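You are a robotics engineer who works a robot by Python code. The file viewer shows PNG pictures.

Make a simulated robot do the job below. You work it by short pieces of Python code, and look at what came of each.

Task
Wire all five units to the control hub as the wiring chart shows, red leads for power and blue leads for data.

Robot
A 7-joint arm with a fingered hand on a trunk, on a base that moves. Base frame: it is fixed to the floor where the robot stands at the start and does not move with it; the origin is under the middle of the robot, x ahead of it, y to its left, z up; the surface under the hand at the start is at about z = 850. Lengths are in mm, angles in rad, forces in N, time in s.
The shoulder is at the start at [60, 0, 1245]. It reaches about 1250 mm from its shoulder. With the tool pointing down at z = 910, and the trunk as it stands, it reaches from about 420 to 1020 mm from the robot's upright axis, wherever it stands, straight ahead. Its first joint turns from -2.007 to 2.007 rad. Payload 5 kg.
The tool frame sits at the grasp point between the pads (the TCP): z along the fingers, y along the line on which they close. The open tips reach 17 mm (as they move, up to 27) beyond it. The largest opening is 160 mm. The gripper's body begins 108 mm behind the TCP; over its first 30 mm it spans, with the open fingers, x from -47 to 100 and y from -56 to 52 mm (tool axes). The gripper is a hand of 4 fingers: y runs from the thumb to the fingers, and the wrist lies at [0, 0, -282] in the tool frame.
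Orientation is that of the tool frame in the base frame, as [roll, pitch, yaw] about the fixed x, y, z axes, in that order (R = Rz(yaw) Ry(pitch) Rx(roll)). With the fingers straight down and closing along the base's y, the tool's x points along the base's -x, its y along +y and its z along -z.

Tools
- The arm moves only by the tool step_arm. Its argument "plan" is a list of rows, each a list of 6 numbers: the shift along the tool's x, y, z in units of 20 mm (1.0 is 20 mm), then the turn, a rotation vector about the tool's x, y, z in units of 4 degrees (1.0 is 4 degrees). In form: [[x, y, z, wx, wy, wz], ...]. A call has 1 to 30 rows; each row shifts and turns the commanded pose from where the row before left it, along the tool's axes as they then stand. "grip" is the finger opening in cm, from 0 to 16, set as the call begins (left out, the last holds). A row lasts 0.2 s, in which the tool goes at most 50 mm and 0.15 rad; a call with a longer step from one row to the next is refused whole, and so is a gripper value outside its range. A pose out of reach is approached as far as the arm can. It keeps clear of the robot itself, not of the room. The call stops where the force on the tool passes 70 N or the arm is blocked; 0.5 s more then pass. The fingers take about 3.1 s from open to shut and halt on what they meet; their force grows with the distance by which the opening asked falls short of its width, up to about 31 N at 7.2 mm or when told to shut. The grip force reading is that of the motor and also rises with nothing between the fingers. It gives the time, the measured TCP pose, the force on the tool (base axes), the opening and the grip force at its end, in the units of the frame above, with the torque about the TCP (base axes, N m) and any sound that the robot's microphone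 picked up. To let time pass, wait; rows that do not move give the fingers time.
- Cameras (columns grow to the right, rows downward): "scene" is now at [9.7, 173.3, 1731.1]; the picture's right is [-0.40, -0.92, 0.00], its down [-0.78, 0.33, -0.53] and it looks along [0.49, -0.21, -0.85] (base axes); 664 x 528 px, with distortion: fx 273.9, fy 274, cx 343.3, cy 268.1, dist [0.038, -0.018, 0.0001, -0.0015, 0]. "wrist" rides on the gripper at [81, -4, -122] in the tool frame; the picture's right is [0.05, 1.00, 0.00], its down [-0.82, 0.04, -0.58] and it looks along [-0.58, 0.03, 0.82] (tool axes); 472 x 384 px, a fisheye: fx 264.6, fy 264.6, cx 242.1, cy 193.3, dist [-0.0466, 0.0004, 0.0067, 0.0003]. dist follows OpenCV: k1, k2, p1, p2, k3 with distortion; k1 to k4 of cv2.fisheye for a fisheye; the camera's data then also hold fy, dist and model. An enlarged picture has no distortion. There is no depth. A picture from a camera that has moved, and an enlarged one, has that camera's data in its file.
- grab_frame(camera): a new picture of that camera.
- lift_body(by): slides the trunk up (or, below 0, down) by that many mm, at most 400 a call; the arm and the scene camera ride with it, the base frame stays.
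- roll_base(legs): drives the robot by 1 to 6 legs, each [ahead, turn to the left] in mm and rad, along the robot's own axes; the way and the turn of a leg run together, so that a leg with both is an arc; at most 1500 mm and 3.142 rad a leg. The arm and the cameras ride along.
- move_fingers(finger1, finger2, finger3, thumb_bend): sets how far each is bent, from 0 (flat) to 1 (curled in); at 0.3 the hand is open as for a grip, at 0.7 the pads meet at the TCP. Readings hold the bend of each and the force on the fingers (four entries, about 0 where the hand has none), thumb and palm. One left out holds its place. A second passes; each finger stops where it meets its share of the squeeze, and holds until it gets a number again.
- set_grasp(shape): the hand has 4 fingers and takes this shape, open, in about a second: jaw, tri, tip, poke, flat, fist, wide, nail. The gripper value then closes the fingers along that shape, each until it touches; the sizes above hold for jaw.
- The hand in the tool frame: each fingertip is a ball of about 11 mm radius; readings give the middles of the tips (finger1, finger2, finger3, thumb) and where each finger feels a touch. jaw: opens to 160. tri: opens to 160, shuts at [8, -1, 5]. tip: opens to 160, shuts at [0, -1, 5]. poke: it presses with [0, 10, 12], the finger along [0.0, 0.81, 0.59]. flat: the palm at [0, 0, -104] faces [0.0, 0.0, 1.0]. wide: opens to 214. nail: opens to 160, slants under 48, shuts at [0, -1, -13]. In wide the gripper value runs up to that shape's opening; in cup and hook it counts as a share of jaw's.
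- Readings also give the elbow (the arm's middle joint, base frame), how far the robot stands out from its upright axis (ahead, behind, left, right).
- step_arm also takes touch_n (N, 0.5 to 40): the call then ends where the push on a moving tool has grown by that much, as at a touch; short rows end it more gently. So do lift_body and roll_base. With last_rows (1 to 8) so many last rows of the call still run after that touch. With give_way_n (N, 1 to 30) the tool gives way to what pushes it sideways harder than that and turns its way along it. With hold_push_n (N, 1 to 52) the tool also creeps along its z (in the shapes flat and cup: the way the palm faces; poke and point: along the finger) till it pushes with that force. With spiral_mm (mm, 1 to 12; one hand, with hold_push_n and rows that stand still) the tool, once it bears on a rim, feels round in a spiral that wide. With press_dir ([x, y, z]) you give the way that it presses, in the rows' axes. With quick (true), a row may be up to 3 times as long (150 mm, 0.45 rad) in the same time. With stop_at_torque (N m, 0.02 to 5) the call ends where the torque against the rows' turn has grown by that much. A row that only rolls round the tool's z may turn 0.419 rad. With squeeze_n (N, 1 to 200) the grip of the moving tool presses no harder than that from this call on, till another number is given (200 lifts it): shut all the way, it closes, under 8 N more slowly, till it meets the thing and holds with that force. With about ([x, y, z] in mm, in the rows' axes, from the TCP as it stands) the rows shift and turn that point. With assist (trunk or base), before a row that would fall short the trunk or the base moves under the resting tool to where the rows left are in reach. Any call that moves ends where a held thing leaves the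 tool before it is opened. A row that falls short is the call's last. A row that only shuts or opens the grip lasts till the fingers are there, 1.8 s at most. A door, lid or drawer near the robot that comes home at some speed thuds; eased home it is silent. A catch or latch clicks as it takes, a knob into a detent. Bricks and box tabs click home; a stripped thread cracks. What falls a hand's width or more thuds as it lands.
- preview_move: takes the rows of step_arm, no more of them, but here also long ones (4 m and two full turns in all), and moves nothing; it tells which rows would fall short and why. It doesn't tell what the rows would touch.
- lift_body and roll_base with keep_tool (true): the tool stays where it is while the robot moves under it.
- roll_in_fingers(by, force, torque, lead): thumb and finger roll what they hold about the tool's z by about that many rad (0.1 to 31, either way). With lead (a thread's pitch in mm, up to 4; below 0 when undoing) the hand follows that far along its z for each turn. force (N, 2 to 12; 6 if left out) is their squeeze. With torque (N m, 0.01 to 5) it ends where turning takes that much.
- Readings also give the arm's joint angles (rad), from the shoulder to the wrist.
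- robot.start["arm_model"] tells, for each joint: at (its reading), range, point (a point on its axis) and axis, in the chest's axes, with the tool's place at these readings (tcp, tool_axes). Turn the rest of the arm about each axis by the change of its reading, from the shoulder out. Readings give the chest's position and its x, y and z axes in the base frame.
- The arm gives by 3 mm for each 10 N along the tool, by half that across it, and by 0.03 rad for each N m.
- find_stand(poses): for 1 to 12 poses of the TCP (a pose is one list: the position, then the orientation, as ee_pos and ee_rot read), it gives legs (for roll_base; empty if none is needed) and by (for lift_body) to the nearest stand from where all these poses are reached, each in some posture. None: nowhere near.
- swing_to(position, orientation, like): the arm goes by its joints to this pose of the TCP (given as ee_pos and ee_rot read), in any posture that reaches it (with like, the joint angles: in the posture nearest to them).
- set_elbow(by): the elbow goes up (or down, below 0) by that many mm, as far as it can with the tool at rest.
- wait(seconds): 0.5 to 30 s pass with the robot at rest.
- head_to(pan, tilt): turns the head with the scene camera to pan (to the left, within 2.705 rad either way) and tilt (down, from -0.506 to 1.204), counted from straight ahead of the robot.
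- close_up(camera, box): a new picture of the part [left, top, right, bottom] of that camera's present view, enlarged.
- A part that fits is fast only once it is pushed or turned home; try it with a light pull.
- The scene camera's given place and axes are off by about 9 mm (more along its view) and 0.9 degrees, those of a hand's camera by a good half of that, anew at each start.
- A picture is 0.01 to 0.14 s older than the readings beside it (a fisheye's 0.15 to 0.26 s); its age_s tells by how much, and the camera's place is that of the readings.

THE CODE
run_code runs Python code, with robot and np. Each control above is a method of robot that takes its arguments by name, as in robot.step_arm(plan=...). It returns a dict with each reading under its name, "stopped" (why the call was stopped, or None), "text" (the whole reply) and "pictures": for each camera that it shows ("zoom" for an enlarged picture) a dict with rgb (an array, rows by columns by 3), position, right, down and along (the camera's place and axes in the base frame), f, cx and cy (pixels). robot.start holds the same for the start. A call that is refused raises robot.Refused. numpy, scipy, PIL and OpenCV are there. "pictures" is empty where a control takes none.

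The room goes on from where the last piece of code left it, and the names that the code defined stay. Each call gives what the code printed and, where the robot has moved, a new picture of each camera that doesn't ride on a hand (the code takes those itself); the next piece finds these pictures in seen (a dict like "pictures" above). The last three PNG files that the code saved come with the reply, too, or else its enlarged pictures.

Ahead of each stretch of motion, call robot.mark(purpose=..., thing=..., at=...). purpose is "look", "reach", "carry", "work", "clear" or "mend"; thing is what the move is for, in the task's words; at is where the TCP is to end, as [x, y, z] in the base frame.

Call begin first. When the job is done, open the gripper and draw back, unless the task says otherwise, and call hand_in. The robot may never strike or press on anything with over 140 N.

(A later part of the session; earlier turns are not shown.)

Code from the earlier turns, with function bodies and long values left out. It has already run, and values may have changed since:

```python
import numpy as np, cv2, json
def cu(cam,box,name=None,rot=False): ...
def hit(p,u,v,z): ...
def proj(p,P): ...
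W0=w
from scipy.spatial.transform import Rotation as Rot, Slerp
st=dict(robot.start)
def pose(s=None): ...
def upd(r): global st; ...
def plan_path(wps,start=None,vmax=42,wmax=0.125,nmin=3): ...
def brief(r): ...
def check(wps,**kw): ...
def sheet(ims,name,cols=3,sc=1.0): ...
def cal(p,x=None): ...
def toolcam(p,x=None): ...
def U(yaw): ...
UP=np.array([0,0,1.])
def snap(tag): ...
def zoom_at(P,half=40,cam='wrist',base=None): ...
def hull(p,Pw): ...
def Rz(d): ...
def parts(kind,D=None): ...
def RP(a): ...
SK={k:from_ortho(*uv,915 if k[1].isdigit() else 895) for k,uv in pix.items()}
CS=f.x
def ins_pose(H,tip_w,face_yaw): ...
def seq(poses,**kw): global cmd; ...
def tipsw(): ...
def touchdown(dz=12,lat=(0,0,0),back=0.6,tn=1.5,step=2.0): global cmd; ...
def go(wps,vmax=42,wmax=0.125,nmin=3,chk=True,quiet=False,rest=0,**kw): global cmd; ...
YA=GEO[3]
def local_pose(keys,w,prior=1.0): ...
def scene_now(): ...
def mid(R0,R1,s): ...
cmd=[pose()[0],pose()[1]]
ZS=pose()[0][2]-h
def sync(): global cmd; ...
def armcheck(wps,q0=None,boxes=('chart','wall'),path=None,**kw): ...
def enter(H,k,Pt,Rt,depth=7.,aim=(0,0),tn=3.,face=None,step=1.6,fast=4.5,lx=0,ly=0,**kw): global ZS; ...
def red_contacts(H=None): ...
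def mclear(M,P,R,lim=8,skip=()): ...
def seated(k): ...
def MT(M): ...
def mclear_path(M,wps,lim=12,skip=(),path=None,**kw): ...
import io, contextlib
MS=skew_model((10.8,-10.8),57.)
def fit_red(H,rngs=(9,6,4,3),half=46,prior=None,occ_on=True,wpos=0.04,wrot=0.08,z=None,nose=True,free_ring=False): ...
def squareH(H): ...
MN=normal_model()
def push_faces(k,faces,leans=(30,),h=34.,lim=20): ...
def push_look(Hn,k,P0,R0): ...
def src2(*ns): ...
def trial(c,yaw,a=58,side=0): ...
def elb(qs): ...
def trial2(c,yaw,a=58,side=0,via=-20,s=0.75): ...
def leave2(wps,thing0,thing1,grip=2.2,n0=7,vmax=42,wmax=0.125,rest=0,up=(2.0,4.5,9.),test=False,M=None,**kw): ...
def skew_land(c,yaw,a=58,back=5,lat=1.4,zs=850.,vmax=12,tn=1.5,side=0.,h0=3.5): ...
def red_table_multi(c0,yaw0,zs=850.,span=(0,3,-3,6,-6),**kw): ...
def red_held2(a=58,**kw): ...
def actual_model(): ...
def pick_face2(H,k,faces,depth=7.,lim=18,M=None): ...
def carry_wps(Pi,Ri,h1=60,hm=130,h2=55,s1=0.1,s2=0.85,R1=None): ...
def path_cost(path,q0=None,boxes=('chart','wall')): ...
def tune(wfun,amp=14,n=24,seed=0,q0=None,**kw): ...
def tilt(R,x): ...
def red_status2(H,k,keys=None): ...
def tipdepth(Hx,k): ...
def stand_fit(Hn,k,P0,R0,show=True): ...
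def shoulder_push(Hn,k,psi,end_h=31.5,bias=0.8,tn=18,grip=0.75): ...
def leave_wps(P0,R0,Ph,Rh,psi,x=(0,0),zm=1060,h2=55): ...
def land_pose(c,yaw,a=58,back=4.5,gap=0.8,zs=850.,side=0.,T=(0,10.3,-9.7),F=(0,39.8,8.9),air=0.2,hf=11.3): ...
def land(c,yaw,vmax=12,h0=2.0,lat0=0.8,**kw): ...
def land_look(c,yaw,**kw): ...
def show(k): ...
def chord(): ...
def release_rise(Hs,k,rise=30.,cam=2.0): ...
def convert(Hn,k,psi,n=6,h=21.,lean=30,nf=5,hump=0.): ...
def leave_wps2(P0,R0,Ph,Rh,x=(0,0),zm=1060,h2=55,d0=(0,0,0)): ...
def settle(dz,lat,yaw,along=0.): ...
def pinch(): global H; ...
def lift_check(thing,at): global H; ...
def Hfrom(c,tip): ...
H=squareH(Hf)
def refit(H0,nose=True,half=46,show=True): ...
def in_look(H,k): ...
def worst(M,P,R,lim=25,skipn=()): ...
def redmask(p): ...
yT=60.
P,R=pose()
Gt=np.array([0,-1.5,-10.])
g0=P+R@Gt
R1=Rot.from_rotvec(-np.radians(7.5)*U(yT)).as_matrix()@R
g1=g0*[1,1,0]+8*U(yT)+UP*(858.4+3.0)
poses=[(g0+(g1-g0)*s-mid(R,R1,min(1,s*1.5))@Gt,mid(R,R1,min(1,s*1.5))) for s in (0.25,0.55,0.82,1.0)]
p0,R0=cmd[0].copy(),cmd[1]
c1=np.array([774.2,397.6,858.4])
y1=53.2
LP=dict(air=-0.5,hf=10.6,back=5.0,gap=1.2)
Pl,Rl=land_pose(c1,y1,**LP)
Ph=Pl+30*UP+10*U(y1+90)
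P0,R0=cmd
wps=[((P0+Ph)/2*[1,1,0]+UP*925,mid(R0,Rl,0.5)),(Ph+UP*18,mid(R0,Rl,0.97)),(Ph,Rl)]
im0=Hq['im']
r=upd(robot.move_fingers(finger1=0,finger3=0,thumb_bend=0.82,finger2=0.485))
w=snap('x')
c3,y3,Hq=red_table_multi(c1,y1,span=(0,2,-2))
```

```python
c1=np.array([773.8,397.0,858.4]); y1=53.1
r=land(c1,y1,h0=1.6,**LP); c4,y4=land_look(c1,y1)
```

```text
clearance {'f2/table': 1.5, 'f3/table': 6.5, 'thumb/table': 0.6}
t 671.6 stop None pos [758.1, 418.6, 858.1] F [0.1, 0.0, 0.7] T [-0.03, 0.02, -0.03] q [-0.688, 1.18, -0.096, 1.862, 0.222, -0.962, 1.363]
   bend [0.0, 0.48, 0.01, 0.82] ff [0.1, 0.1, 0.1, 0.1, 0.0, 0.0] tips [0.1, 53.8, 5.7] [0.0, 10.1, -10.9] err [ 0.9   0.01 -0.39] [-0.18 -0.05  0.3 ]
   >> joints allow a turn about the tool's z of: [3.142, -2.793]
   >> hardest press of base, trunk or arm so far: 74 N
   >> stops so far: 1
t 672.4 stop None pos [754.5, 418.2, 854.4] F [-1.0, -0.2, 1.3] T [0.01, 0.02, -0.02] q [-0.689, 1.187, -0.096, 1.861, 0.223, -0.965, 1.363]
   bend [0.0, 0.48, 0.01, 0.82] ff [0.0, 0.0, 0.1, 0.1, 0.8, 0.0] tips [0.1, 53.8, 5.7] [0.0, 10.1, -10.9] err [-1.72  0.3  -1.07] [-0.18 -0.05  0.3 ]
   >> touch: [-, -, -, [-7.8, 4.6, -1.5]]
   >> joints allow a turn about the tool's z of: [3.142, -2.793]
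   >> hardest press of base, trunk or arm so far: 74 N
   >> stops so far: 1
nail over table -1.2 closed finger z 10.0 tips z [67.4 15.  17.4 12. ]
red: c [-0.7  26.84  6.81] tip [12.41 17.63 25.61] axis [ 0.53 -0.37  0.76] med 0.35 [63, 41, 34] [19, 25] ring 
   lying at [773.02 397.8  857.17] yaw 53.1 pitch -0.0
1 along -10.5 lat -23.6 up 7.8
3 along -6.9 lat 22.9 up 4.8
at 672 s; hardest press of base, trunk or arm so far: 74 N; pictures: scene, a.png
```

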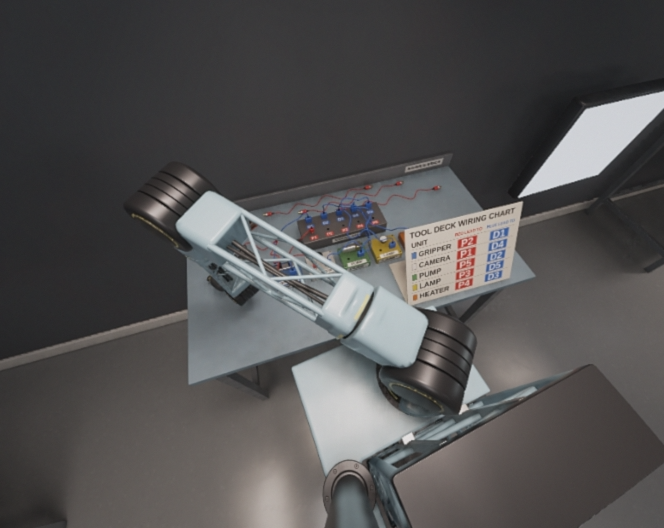

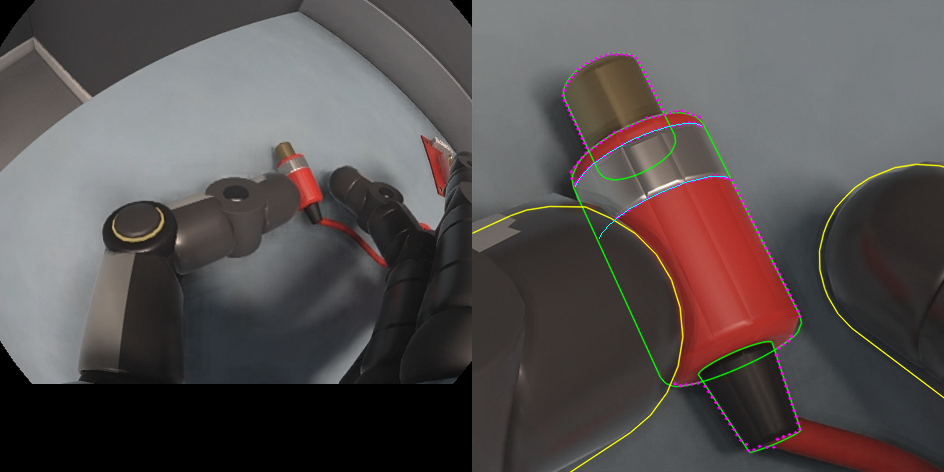

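```python
def held_fit(a=58):
    t=np.array(st['fingertips']); best_=None; R=MS['Q']@RP(a); G=(t[1]+t[3])/2*[0,1,1]+[0,0.8,0.4]
    u,v=proj(toolcam(W0),G+R@[4.5,0,-4.5])[0]; half=46; z=cu('wrist',[int(u-half),int(v-half),int(u-half)+2*half,int(v-half)+2*half])
    for back,dy,sd in ((4.5,0,0),(4.5,1.8,0),(4.5,-1.8,0),(2,0,-5),(7,0,-5),(4.5,0,5),(4.5,1.5,-6),(4.5,-1.5,-6),(7,0,3),(2,0,3)):
        Rs=Rot.from_rotvec(np.radians(sd)*R[:,2]*-1).as_matrix()@R
        with contextlib.redirect_stdout(io.StringIO()):
            try: Hf=fit_red(dict(c=G+R@[back,dy,-4.5],R=Rs),rngs=(14,8,5,3),z=z)
            except Exception: continue
        if best_ is None or Hf['inl']>best_['inl']: best_=Hf
    Hf=squareH(best_); Rp=MS['Q'].T@Hf['R']; print('inl %.0f'%Hf['inl'],'c',Hf['c'],'tip',Hf['tip'],'a %.1f side %.1f'%(np.degrees(np.arctan2(Rp[2,0],Rp[0,0])),np.degrees(np.arcsin(Rp[1,0])))); red_contacts(Hf); return Hf
def pinch(tb=0.82):
    global H
    r=upd(robot.move_fingers(finger2=0.66)); brief(r); print('tips z',(tipsw()[:,2]-850).round(1))
    if st['finger forces'][1]<2.5: print('no grip'); return False
    r=upd(robot.move_fingers(thumb_bend=tb)); brief(r); print('tips z',(tipsw()[:,2]-850).round(1))
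    w=snap('closed'); H=held_fit(); chord(); sheet([w,H['im']],'a.png',2); return True
def lift_check(thing,at):
    global H
    robot.mark(purpose='carry',thing=thing,at=[float(v) for v in at])
    p0,R0=cmd; r=seq([(p0+UP*h,R0) for h in (1.5,3.5,7,11)])
    w=snap('lifted'); H=refit(H); chord(); sheet([w,H['im']],'a.png',2)
if pinch(): lift_check('red lead of the GRIPPER, free plug to hub socket P2',ins_pose(H,SK['P2']+13*UP,60)[0])
```

```text
t 673.6 stop None pos [757.1, 416.5, 856.8] F [-0.23, -1.56, 4.64] T [-0.11, -0.06, 0.01] q [-0.688, 1.182, -0.096, 1.862, 0.225, -0.963, 1.361]
   bend [0.0, 0.56, 0.01, 0.78] ff [0.0, 4.2, 0.1, 0.0, 5.9, 0.1] tips [0.5, 36.9, 8.9] [0.4, 5.9, -7.0] err [ 0.88 -1.4   1.33] [-0.15 -0.19  0.04]
   >> touch: [-, [-2.4, 29.0, 6.2], -, [-4.8, 9.3, 1.7]]
   >> hardest press of base, trunk or arm so far: 74 N
   >> stops so far: 1
tips z [69.8 12.1 19.8 11.9]
t 674.5 stop None pos [756.1, 418.8, 857.3] F [0.37, 0.48, 4.14] T [-0.07, -0.06, 0.0] q [-0.688, 1.182, -0.094, 1.862, 0.223, -0.963, 1.363]
   bend [0.0, 0.56, 0.01, 0.82] ff [0.1, 7.2, 0.1, 0.1, 8.0, 0.1] tips [0.1, 38.7, 9.0] [-0.2, 9.4, -7.5] err [-0.12  0.9   1.83] [-0.1  -0.04  0.23]
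   >> touch: [-, [-2.6, 30.1, 6.0], -, [-1.1, 15.3, 1.0]]
   >> hardest press of base, trunk or arm so far: 74 N
   >> stops so far: 1
tips z [70.1 12.6 20.1 13. ]
inl 103 c [-0.47 20.87  7.87] tip [12.66  9.53 25.44] a 57.7 side -5.5
contact (off-centre deg, axial deg, dist) [(18.9, 2.3, 9.5), (18.2, 16.0, 10.4)] forces 7.2 8.0 span 33.6 opening 105.8
   offset d 4.5 back 6.3
chord 15.2
t 675.7 stop None pos [754.9, 416.5, 866.6] F [0.6, 0.6, -0.8] T [-0.01, -0.05, 0.01] q [-0.684, 1.162, -0.093, 1.876, 0.222, -0.956, 1.361]
   bend [0.0, 0.56, 0.01, 0.82] ff [0.0, 6.4, 0.0, 0.1, 6.6, 0.0] tips [0.1, 38.7, 9.0] [-0.2, 9.4, -7.5] err [-1.32 -1.4   0.13] [0.02 0.14 0.17]
   >> touch: [-, [-3.1, 31.6, 7.0], -, [-0.8, 15.4, -0.3]]
   >> joints allow a turn about the tool's z of: [3.142, -2.967]
   >> hardest press of base, trunk or arm so far: 74 N
   >> stops so far: 1
inl 102 c [-0.73 20.88  8.23] tip [12.6   9.66 25.74] a 57.2 side -5.3
contact (off-centre deg, axial deg, dist) [(26.4, 0.6, 8.0), (14.6, 12.6, 9.4)] forces 6.4 6.6 span 33.6 opening 105.8
   offset d 4.9 back 6.4
chord 17.6
at 676 s; hardest press of base, trunk or arm so far: 74 N; pictures: scene, a.png
```

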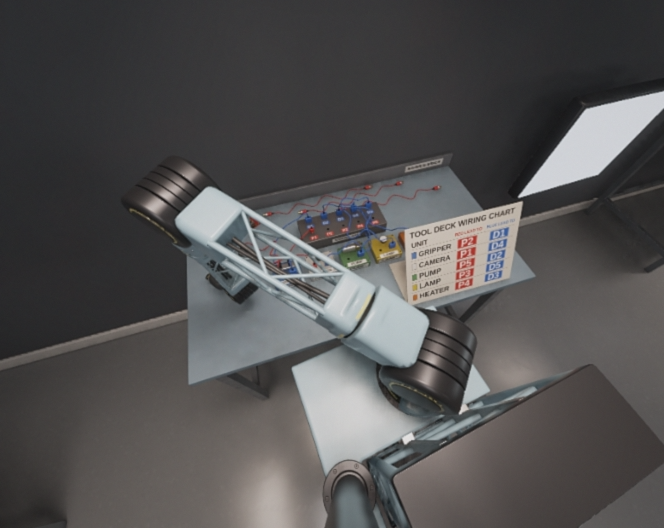

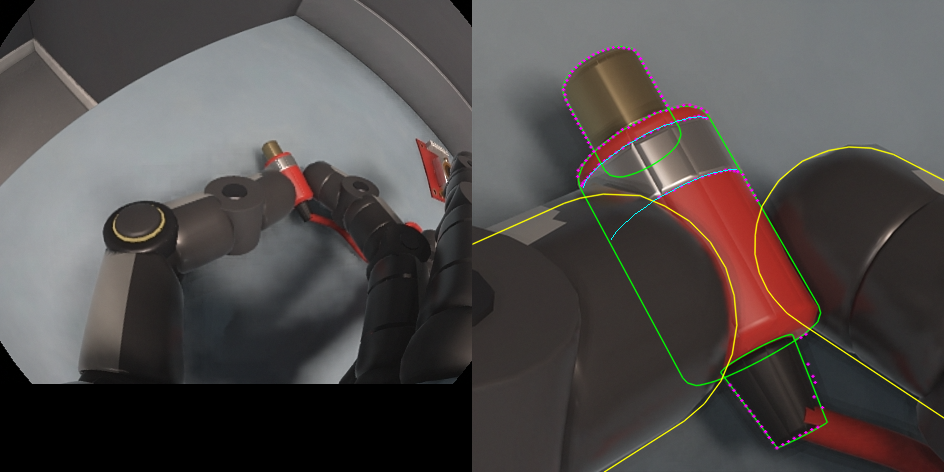

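```python
MA=actual_model(); pick_face2(H,'P2',range(30,81,10))
face=52; Pi,Ri=ins_pose(H,SK['P2']+12*UP,face); wps=carry_wps(Pi,Ri,hm=110,h2=70)
print(check(wps,vmax=26,wmax=0.11)); qs=armcheck(wps,vmax=26,wmax=0.11); print([round(float(q[5]),1) for q in qs]); print(mclear_path(MA,wps,lim=28,vmax=26,wmax=0.11))
def ins_look(H,k,keys=None):
    w=snap('ins '+k); H=refit(H); Pt,Rt,ims=local_pose(keys or [k],w,prior=0.5); d=(Pt+Rt@H['tip']-SK[k]); Rw=Rt@H['R']; P,R=pose()
    print('TIP-SOCKET (hub axes)',d@Rz(YA),'axis deg',np.degrees(Rw[:,0]@Rz(YA))[:2],'face %.1f'%np.degrees(np.arctan2(Rw[1,2],Rw[0,2])),'true-read',Pt-P)
    sheet([w,H['im'],zoom_at(SK[k]+5*UP,30,base=cal(w))]+ims[:3],'a.png',3); return H,Pt,Rt
robot.mark(purpose='carry',thing='red lead of the GRIPPER, free plug to hub socket P2',at=[float(v) for v in Pi])
r=go(wps,vmax=26,wmax=0.11,rest=2)
if not r['stopped']: H,Pt,Rt=ins_look(H,'P2')
```

```text
30 {'thumb/plugP1': 5.2, 'thumb/bootP1': 10.3, 'thumb/hub': 10.5, 'f2/hub': 12.0}
40 {'thumb/hub': 10.5, 'f2/hub': 12.0, 'thumb/plugP1': 14.5}
50 {'thumb/hub': 10.5, 'f2/hub': 12.0}
60 {'thumb/hub': 10.5, 'f2/hub': 12.0}
70 {'thumb/hub': 10.5, 'f2/hub': 12.0}
80 {'thumb/hub': 10.5, 'f2/hub': 12.0, 'f1/bootD1': 16.2}
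every row is in reach
arm axis distances {} end q [-0.91  1.18 -0.86  1.87  0.04  0.5   0.91] elbow [ 377.  351. 1454.]
[-0.9, -0.8, -0.8, -0.7, -0.6, -0.5, -0.4, -0.3, -0.2, -0.2, -0.1, 0.0, 0.1, 0.2, 0.2, 0.3, 0.3, 0.4, 0.4, 0.5, 0.5, 0.5, 0.5, 0.5, 0.5]
{'f2/table': (20.7, '1/25'), 'thumb/table': (20.3, '1/25'), 'thumb/plugP1': (27.1, '25/25')}
t 681.4 stop None pos [692.1, -35.4, 943.7] F [-0.02, 0.11, -0.25] T [0.0, -0.03, 0.01] q [-0.908, 1.19, -0.857, 1.866, 0.047, 0.504, 0.908]
   bend [0.0, 0.56, 0.01, 0.82] ff [0.0, 5.7, 0.0, 0.0, 5.9, 0.1] tips [0.1, 38.7, 9.0] [-0.2, 9.4, -7.5] err [-0.13  0.19 -0.24] [-0.32  0.05 -0.18]
   >> touch: [-, [-3.1, 31.3, 6.8], -, [-1.1, 15.3, 0.9]]
   >> joints allow a turn about the tool's z of: [2.793, -4.887]
   >> hardest press of base, trunk or arm so far: 74 N
   >> stops so far: 1
inl 105 c [-0.82 20.74  7.96] tip [12.68  9.86 25.55] a 56.7 side -4.5
contact (off-centre deg, axial deg, dist) [(25.2, -0.4, 8.4), (18.3, 16.3, 10.3)] forces 5.7 5.9 span 33.6 opening 105.8
   offset d 5.0 back 6.2
P2 [-0.36 -0.36  0.  ] 0.3 45 1.82 True
TIP-SOCKET (hub axes) [-0.76 -0.43 12.68] axis deg [ 0.89 -0.42] face 51.9 true-read [-0.82 -0.49  0.67]
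at 681 s; hardest press of base, trunk or arm so far: 74 N; pictures: scene, a.png
```

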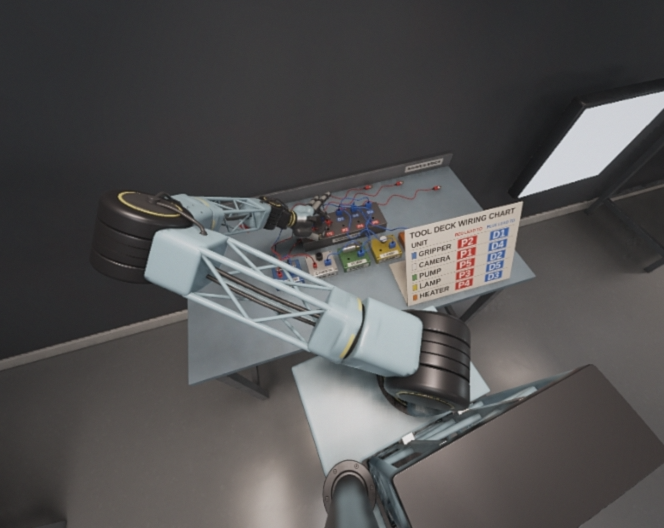

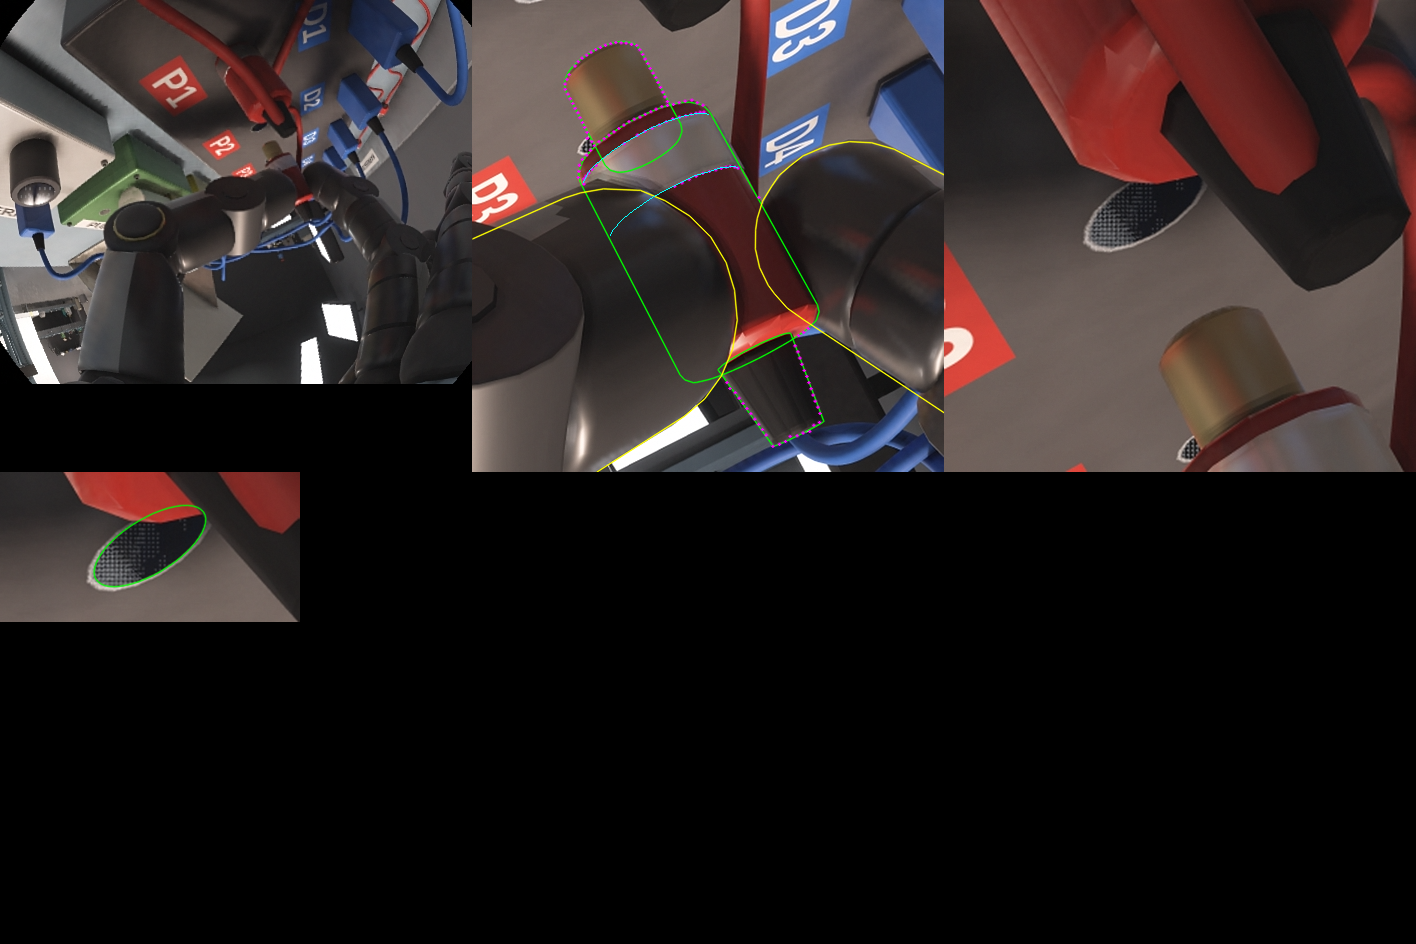

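```python
S=scene_now(); z=cal(zoom_at(SK['P2']+[0,0,12],11,'scene',base=S),CS); im=np.clip(np.asarray(z['rgb']).astype(float)*1.5,0,255).astype(np.uint8).copy(); im2=im.copy()
th=np.linspace(0,2*np.pi,40); circ=lambda c,r:np.array(c)+r*np.c_[np.cos(th),np.sin(th),0*th]
cv2.polylines(im2,[np.round(proj(z,circ(SK['P2'],5.5))).astype(np.int32)],True,(0,255,0),1)
for P_ in parts('red'): cv2.polylines(im2,[np.round(hull(z,(P_@H['R'].T+H['c'])@Rt.T+Pt)).astype(np.int32)],True,(0,255,255),1)
sheet([im,im2],'a.png',2,1.2)
```

```text
at 681 s; hardest press of base, trunk or arm so far: 74 N; pictures: a.png
```

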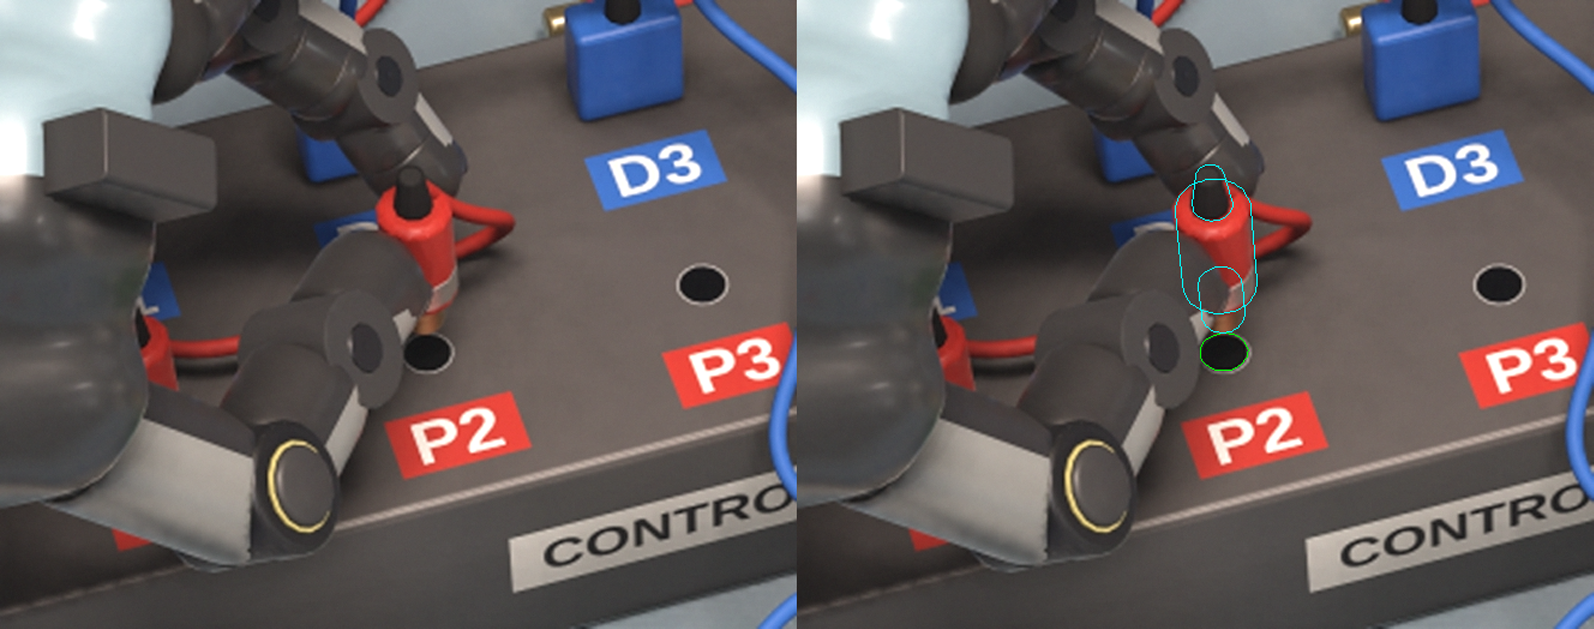

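```python
robot.mark(purpose='work',thing='red plug into hub socket P2',at=[float(v) for v in ins_pose(H,SK['P2']-6*UP,face)[0]])
r=enter(H,'P2',Pt,Rt,depth=5.0,aim=(0,-0.6),tn=2.2,face=face,step=1.1)
def scene_in(k,half=11,gain=1.5):
    S=scene_now(); z=cal(zoom_at(SK[k]+[0,0,10],half,'scene',base=S),CS); return np.clip(np.asarray(z['rgb']).astype(float)*gain,0,255).astype(np.uint8)
Hs=in_look(H,'P2'); sheet([scene_in('P2')],'b.png',1)
```

```text
t 683.9 stop stopped in row 10: the force on the tool changed by as much as was asked; the commanded pose now lies on the row's line, as far along as the tool got pos [692.6, -35.9, 929.1] F [-0.3, 0.5, 0.9] T [0.0, 0.01, -0.02] q [-0.885, 1.203, -0.834, 1.848, 0.054, 0.503, 0.901]
   bend [0.0, 0.56, 0.01, 0.82] ff [0.1, 5.5, 0.0, 0.0, 6.1, 0.1] tips [0.1, 38.7, 9.0] [-0.2, 9.4, -7.5] err [0. 0. 0.] [-0.06  0.19 -0.25]
   >> touch: [-, [-3.3, 30.8, 7.3], -, [-1.0, 14.7, 0.5]]
   >> joints allow a turn about the tool's z of: [2.793, -4.887]
   >> hardest press of base, trunk or arm so far: 74 N
   >> stops so far: 1
   >> stopped in row 10: the force on the tool changed by as much as was asked; the commanded pose now lies on the row's line, as far along as the tool got
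depth about 2.3
inl 51 c [-1.51 21.06  8.22] tip [12.01 10.65 26.08] a 56.8 side -3.2
contact (off-centre deg, axial deg, dist) [(27.9, 1.6, 8.8), (18.9, 18.9, 9.6)] forces 5.5 6.1 span 33.6 opening 105.1
   offset d 5.6 back 5.9
tip rel socket [ 0.48 -1.16 -2.75] lean deg [-0.84  0.48]
at 684 s; hardest press of base, trunk or arm so far: 74 N; pictures: scene, a.png, b.png
```

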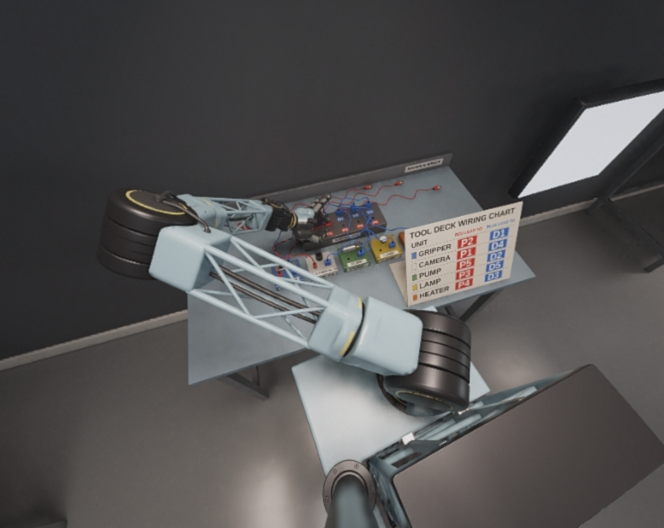

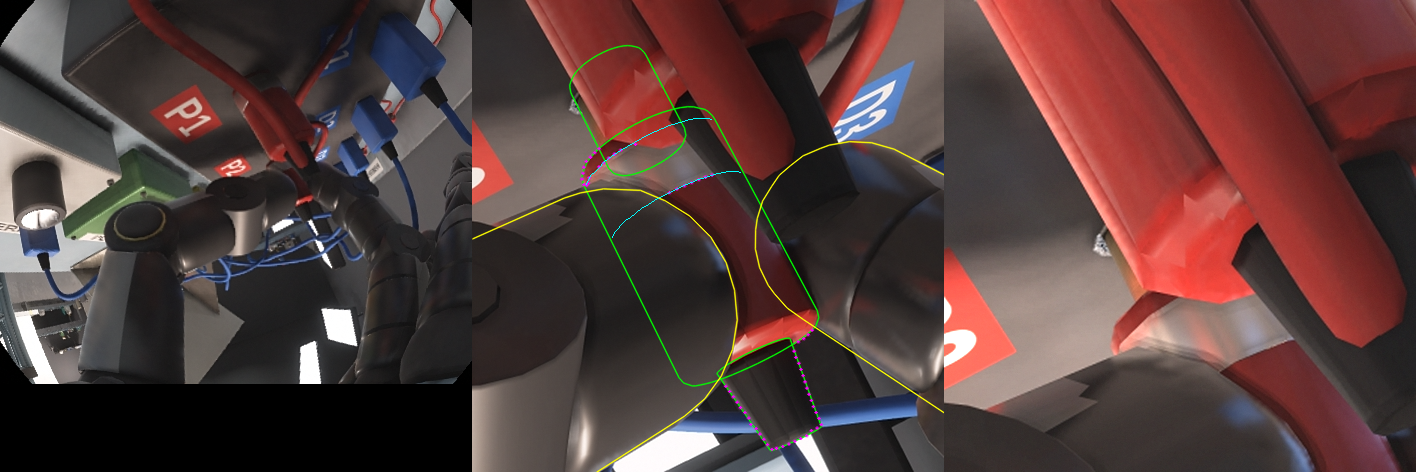

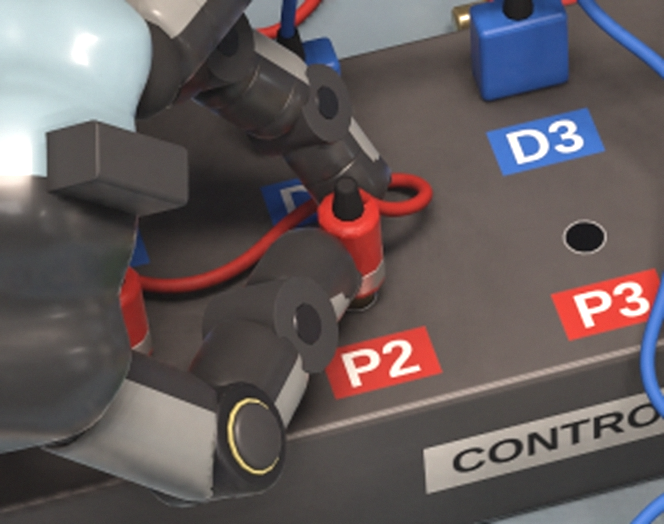

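```python
p0,R0=cmd
r=seq([(p0-UP*1.1*i-U(face)*0.15*i,R0) for i in range(1,6)],touch_n=4.8); print('hand depth %.1f'%(ZS-r['ee_pos'][2]))
Hs2=in_look(Hs,'P2'); sheet([scene_in('P2')],'b.png',1)
```

```text
t 685.5 stop stopped in row 5: the force on the tool changed by as much as was asked; the commanded pose now lies on the row's line, as far along as the tool got pos [692.5, -37.4, 926.4] F [-0.5, 1.2, -1.8] T [0.05, 0.0, 0.01] q [-0.883, 1.204, -0.833, 1.848, 0.054, 0.501, 0.899]
   bend [0.0, 0.56, 0.01, 0.82] ff [0.0, 5.4, 0.0, 0.0, 6.9, 0.1] tips [0.1, 38.7, 9.0] [-0.2, 9.4, -7.5] err [0. 0. 0.] [ 0.01  0.26 -0.2 ]
   >> touch: [-, [-2.8, 31.2, 7.5], -, [-0.5, 15.1, 1.4]]
   >> joints allow a turn about the tool's z of: [2.793, -4.887]
   >> hardest press of base, trunk or arm so far: 74 N
   >> stops so far: 1
   >> stopped in row 5: the force on the tool changed by as much as was asked; the commanded pose now lies on the row's line, as far along as the tool got
hand depth 5.0
inl 50 c [-1.5  20.98  8.47] tip [12.36 10.68 26.14] a 55.8 side -3.2
contact (off-centre deg, axial deg, dist) [(26.7, 3.0, 8.2), (17.0, 21.2, 10.6)] forces 5.4 6.9 span 33.6 opening 105.1
   offset d 5.8 back 6.0
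tip rel socket [ 0.58 -2.45 -5.7 ] lean deg [-1.36 -0.3 ]
at 686 s; hardest press of base, trunk or arm so far: 74 N; pictures: scene, a.png, b.png
```

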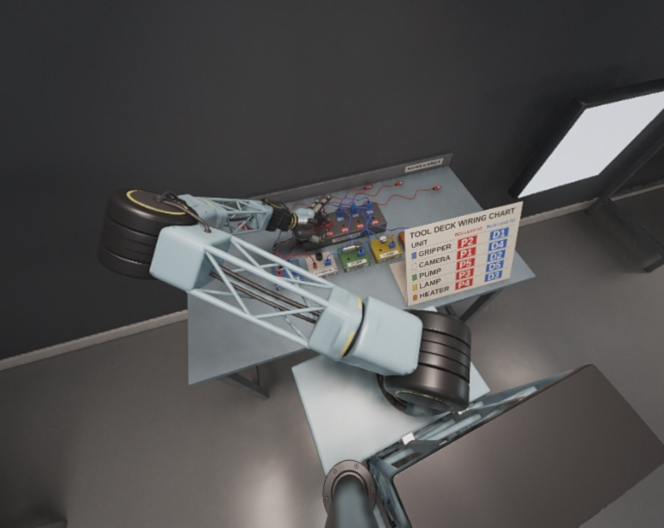

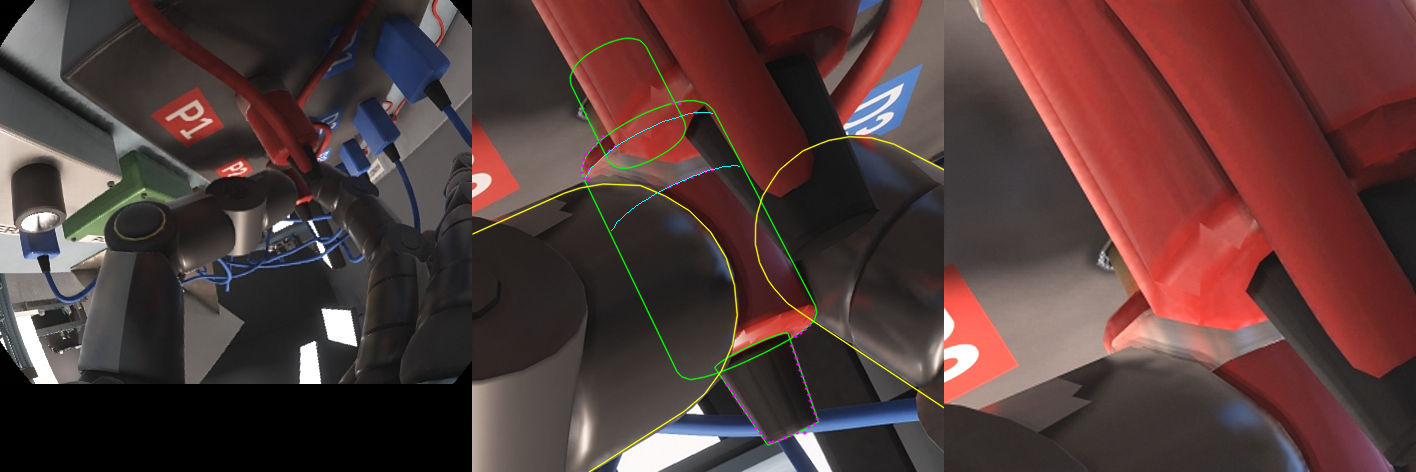

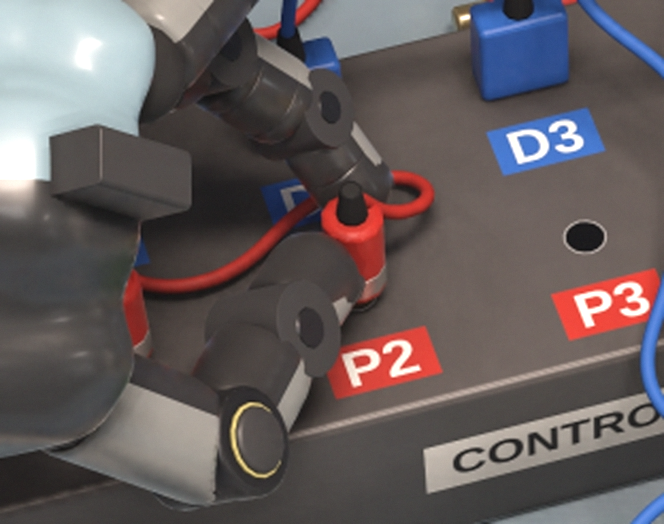

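```python
P0s,R0s=release_rise(Hs2,'P2',rise=30.,cam=3.0)
Hn=stand_fit(Hs2,'P2',P0s,R0s); sheet([scene_in('P2')],'b.png',1)
for ps in (95,122):
    poses=convert(Hn,'P2',ps,h=22.); print(ps,mclear_path(MN,None,path=poses[3:],lim=20)); qs=armcheck(None,path=poses); print([round(float(q[5]),1) for q in qs],[round(float(q[4]),1) for q in qs])
```

```text
t 686.5 stop None pos [692.7, -37.5, 926.8] F [-0.44, 0.32, -0.33] T [0.0, 0.03, 0.02] q [-0.883, 1.204, -0.833, 1.848, 0.054, 0.501, 0.901]
   bend [0.0, 0.51, 0.01, 0.82] ff [0.0, 0.1, 0.0, 0.0, 0.5, 0.1] tips [0.3, 47.3, 9.6] [0.3, 10.2, -8.0] err [ 0.2 -0.1  0.4] [-0.06  0.19 -0.25]
   >> touch: [-, -, -, [-1.9, 18.1, -0.6]]
   >> hardest press of base, trunk or arm so far: 74 N
   >> stops so far: 1
t 687.7 stop None pos [691.3, -33.1, 956.4] F [-0.7, 0.7, 0.4] T [-0.02, 0.0, 0.01] q [-0.901, 1.157, -0.855, 1.866, 0.04, 0.527, 0.885]
   bend [0.0, 0.51, 0.01, 0.82] ff [0.1, 0.1, 0.0, 0.0, 0.0, 0.0] tips [-0.9, 48.3, 7.6] [0.3, 8.7, -7.9] err [-0.78  0.08  0.  ] [ 0.11  0.12 -0.16]
   >> joints allow a turn about the tool's z of: [2.967, -4.712]
   >> hardest press of base, trunk or arm so far: 74 N
   >> stops so far: 1
score -66 mouth [ 0.5 -0.8] top [-0.6 -4.1 35.9] top if on socket [-0.6 -3.3 36.1] tips mid [ 5.7  5.5 58.2] lean [-1.7 -5.2]
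6 rows, turn per row 0.11
95 {}
arm axis distances {} end q [-0.57  0.9  -0.56  1.85 -0.17  0.53  0.25] elbow [ 423.  202. 1572.]
[0.5, 0.5, 0.5, 0.5, 0.5, 0.5] [-0.0, -0.0, -0.1, -0.1, -0.1, -0.2]
9 rows, turn per row 0.12
122 {}
arm axis distances {} end q [-0.57  0.84 -0.56  2.02 -0.45  0.19  0.09] elbow [ 405.  195. 1599.]
[0.5, 0.4, 0.4, 0.3, 0.3, 0.3, 0.2, 0.2, 0.2] [-0.0, -0.1, -0.1, -0.2, -0.2, -0.3, -0.3, -0.4, -0.4]
at 688 s; hardest press of base, trunk or arm so far: 74 N; pictures: scene, a.png, b.png
```

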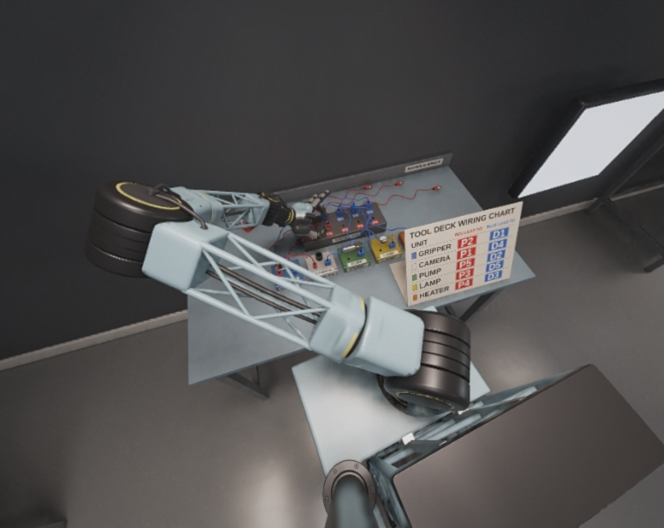

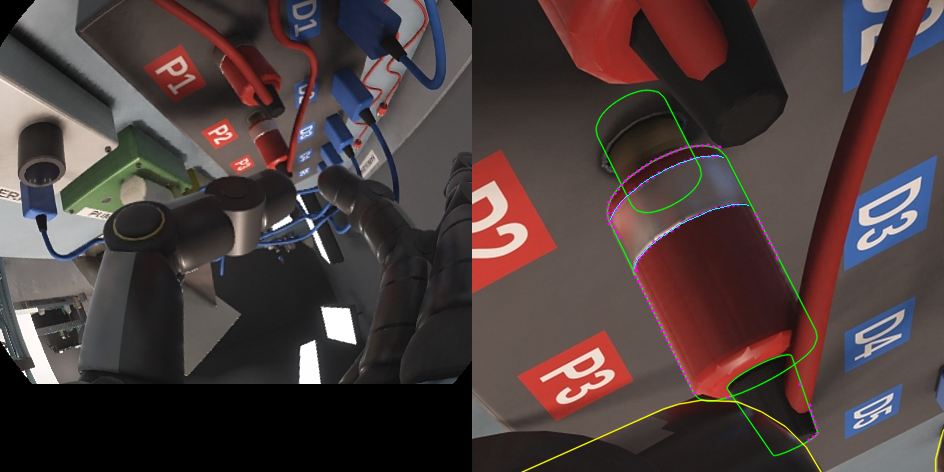

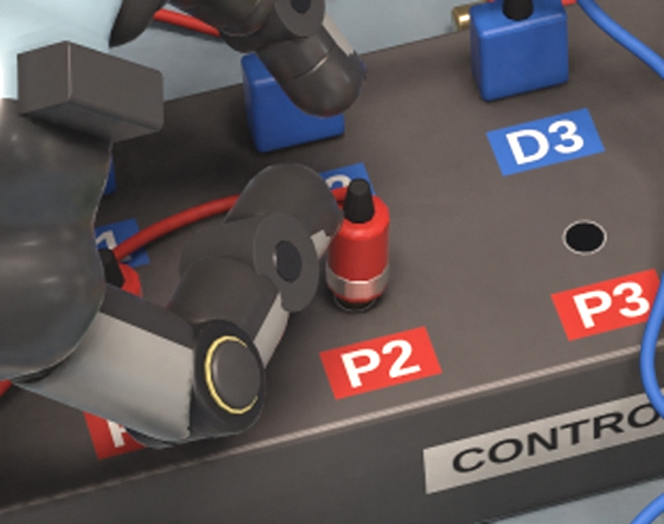

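```python
psi=50; push_faces('P2',[psi],h=32.)
Hn['top']=Hn['top']-[0,0,1.5]; Hn['top2']=Hn['top2']-[0,0,1.5]
poses=convert(Hn,'P2',psi,h=21.); qs=armcheck(None,path=poses); print(mclear_path(MN,None,path=poses[3:],lim=20))
r=seq(poses+[poses[-1]]*2,grip=2.0)
Hn=stand_fit(Hn,'P2',Hn['P']-[0,0,1.5],Hn['Rw']); sheet([scene_in('P2')],'b.png',1)
```

```text
30 50 {'f2/bootD2': 15.0, 'thumb/hub': 15.2, 'f2/hub': 17.1, 'f2/plugD2': 19.7}
6 rows, turn per row 0.09
arm axis distances {} end q [-0.48  1.05 -0.62  1.55  0.17  1.03  0.62] elbow [ 471.  184. 1511.]
{}
t 689.6 stop None pos [712.5, -52.1, 971.7] F [-0.44, 0.61, 0.37] T [-0.02, 0.02, -0.04] q [-0.476, 1.051, -0.616, 1.541, 0.166, 1.033, 0.621]
   bend [0.01, 0.65, 0.02, 0.65] ff [0.0, 0.0, 0.0, 0.0, 0.0, 0.0] tips [0.5, 21.6, 6.2] [1.2, -23.0, 4.0] err [0.61 0.05 0.82] [-0.2   0.06  0.06]
   >> joints allow a turn about the tool's z of: [2.967, -4.363]
   >> hardest press of base, trunk or arm so far: 74 N
   >> stops so far: 1
score -78 mouth [ 0.2 -3. ] top [-1.1 -6.1 32.9] top if on socket [ 0.2 -4.3 34.5] tips mid [ 1.6 -4.8 55.6] lean [-2.2 -5.4]
at 690 s; hardest press of base, trunk or arm so far: 74 N; pictures: scene, a.png, b.png
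```

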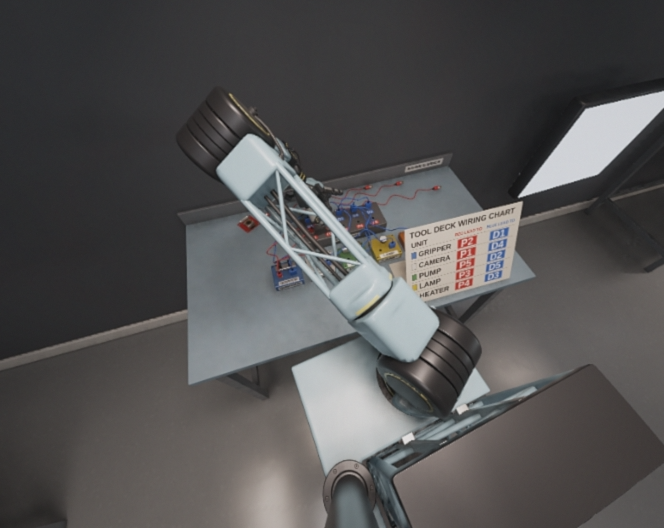

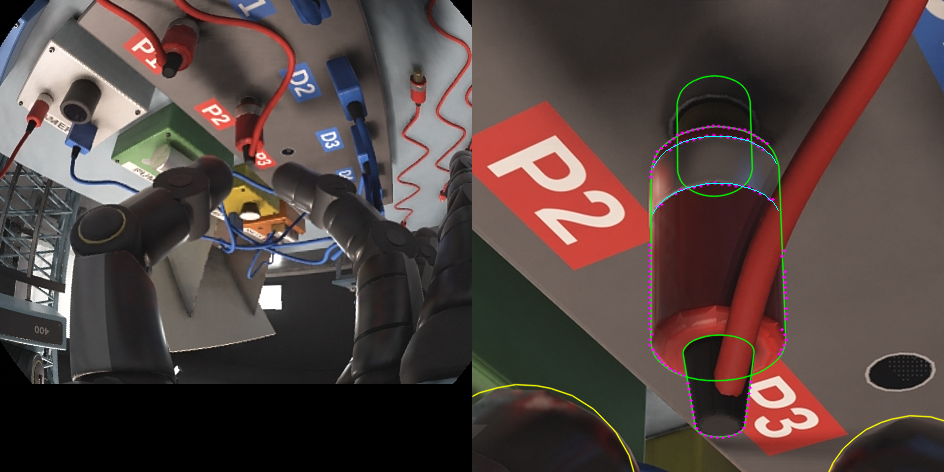

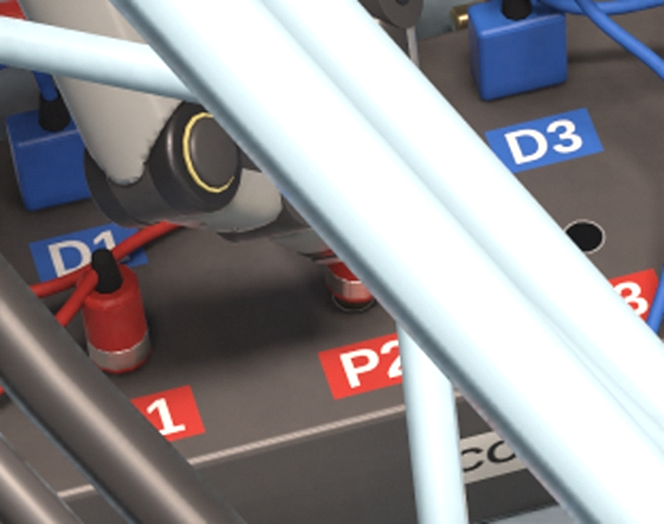

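```python
r=shoulder_push(Hn,'P2',psi,end_h=30.8,bias=0.3)
```

```text
t 692.4 stop None pos [713.1, -47.5, 949.6] F [0.8, 0.2, 10.6] T [-0.05, -0.02, 0.02] q [-0.475, 1.082, -0.604, 1.529, 0.175, 1.016, 0.635]
   bend [0.06, 0.69, 0.07, 0.69] ff [0.0, 5.5, 0.0, 0.1, 4.0, 0.0] tips [0.4, 12.0, 6.0] [-0.1, -13.1, 4.4] err [1.02 0.98 3.5 ] [-0.36 -0.12 -0.02]
   >> touch: [-, [1.9, 6.4, 11.0], -, [3.0, -5.5, 9.6]]
   >> joints allow a turn about the tool's z of: [2.967, -4.363]
   >> heard: snap
   >> hardest press of base, trunk or arm so far: 74 N
   >> stops so far: 1
tips mid [ 1.9 -0.8 33.7]
contacts [array([ 5.7, -5.8, 27.9]), array([-2.4,  3.1, 28.5])]
at 692 s; hardest press of base, trunk or arm so far: 74 N; pictures: scene, a.png
```

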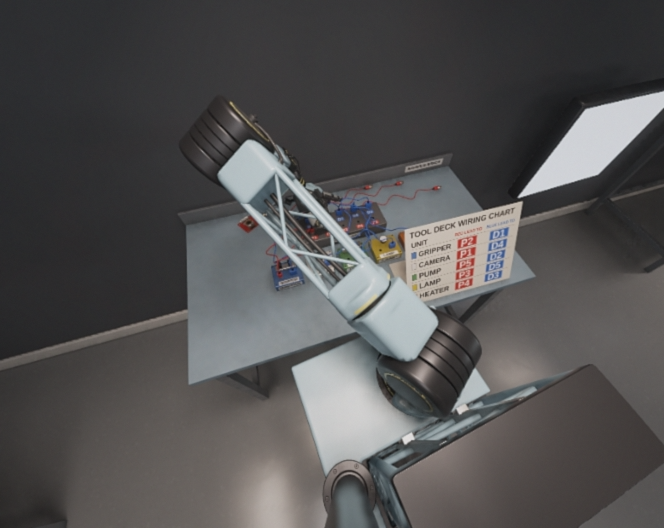

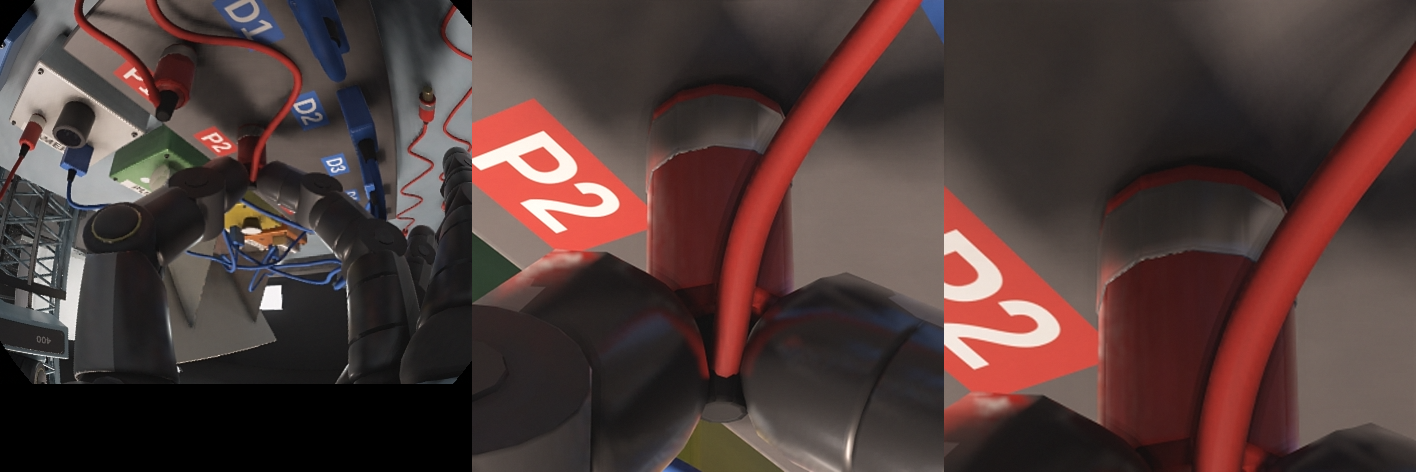

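```python
seated('P2'); p0,R0=cmd[0].copy(),cmd[1]
robot.mark(purpose='clear',thing='red plug in hub socket P2',at=[float(v) for v in p0+UP*130])
r=seq([(p0+UP*h,R0) for h in (2,5,11,21,30)],grip=2.2,squeeze_n=30)
r=upd(robot.lift_body(by=100)); sync(); brief(r); print(r['chest position'])
w=snap('over hub'); S=scene_now(); 
z1=cu('scene',[310,180,450,290]); z2=cu('scene',[325,205,405,270]); sheet([z1,z2],'a.png',2,1.3); sheet([w],'b.png',1,2)
```

```text
t 693.8 stop None pos [712.1, -49.5, 976.1] F [0.5, -0.4, 0.2] T [-0.01, 0.03, 0.02] q [-0.482, 1.04, -0.614, 1.545, 0.161, 1.038, 0.627]
   bend [0.01, 0.65, 0.02, 0.64] ff [0.0, 0.0, 0.1, 0.1, 0.0, 0.0] tips [-0.4, 22.4, 6.0] [-0.2, -23.8, 4.3] err [ 0.02 -1.02 -0.  ] [-0.21 -0.12  0.15]
   >> joints allow a turn about the tool's z of: [2.967, -4.363]
   >> hardest press of base, trunk or arm so far: 74 N
   >> stops so far: 1
t 695.6 stop None pos [713.0, -48.8, 1074.8] F [-0.5, 0.2, 0.5] T [-0.03, -0.01, 0.0] q [-0.482, 1.044, -0.618, 1.541, 0.164, 1.04, 0.623]
   bend [0.01, 0.65, 0.02, 0.64] ff [0.1, 0.0, 0.1, 0.0, 0.0, 0.0] tips [-0.4, 22.4, 6.0] [-0.2, -23.8, 4.3] err [0. 0. 0.] [0. 0. 0.]
   >> hardest press of base, trunk or arm so far: 74 N
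   >> stops so far: 1
[-1.0, 0.4, 1394.0]
at 696 s; hardest press of base, trunk or arm so far: 74 N; pictures: scene, a.png, b.png
```

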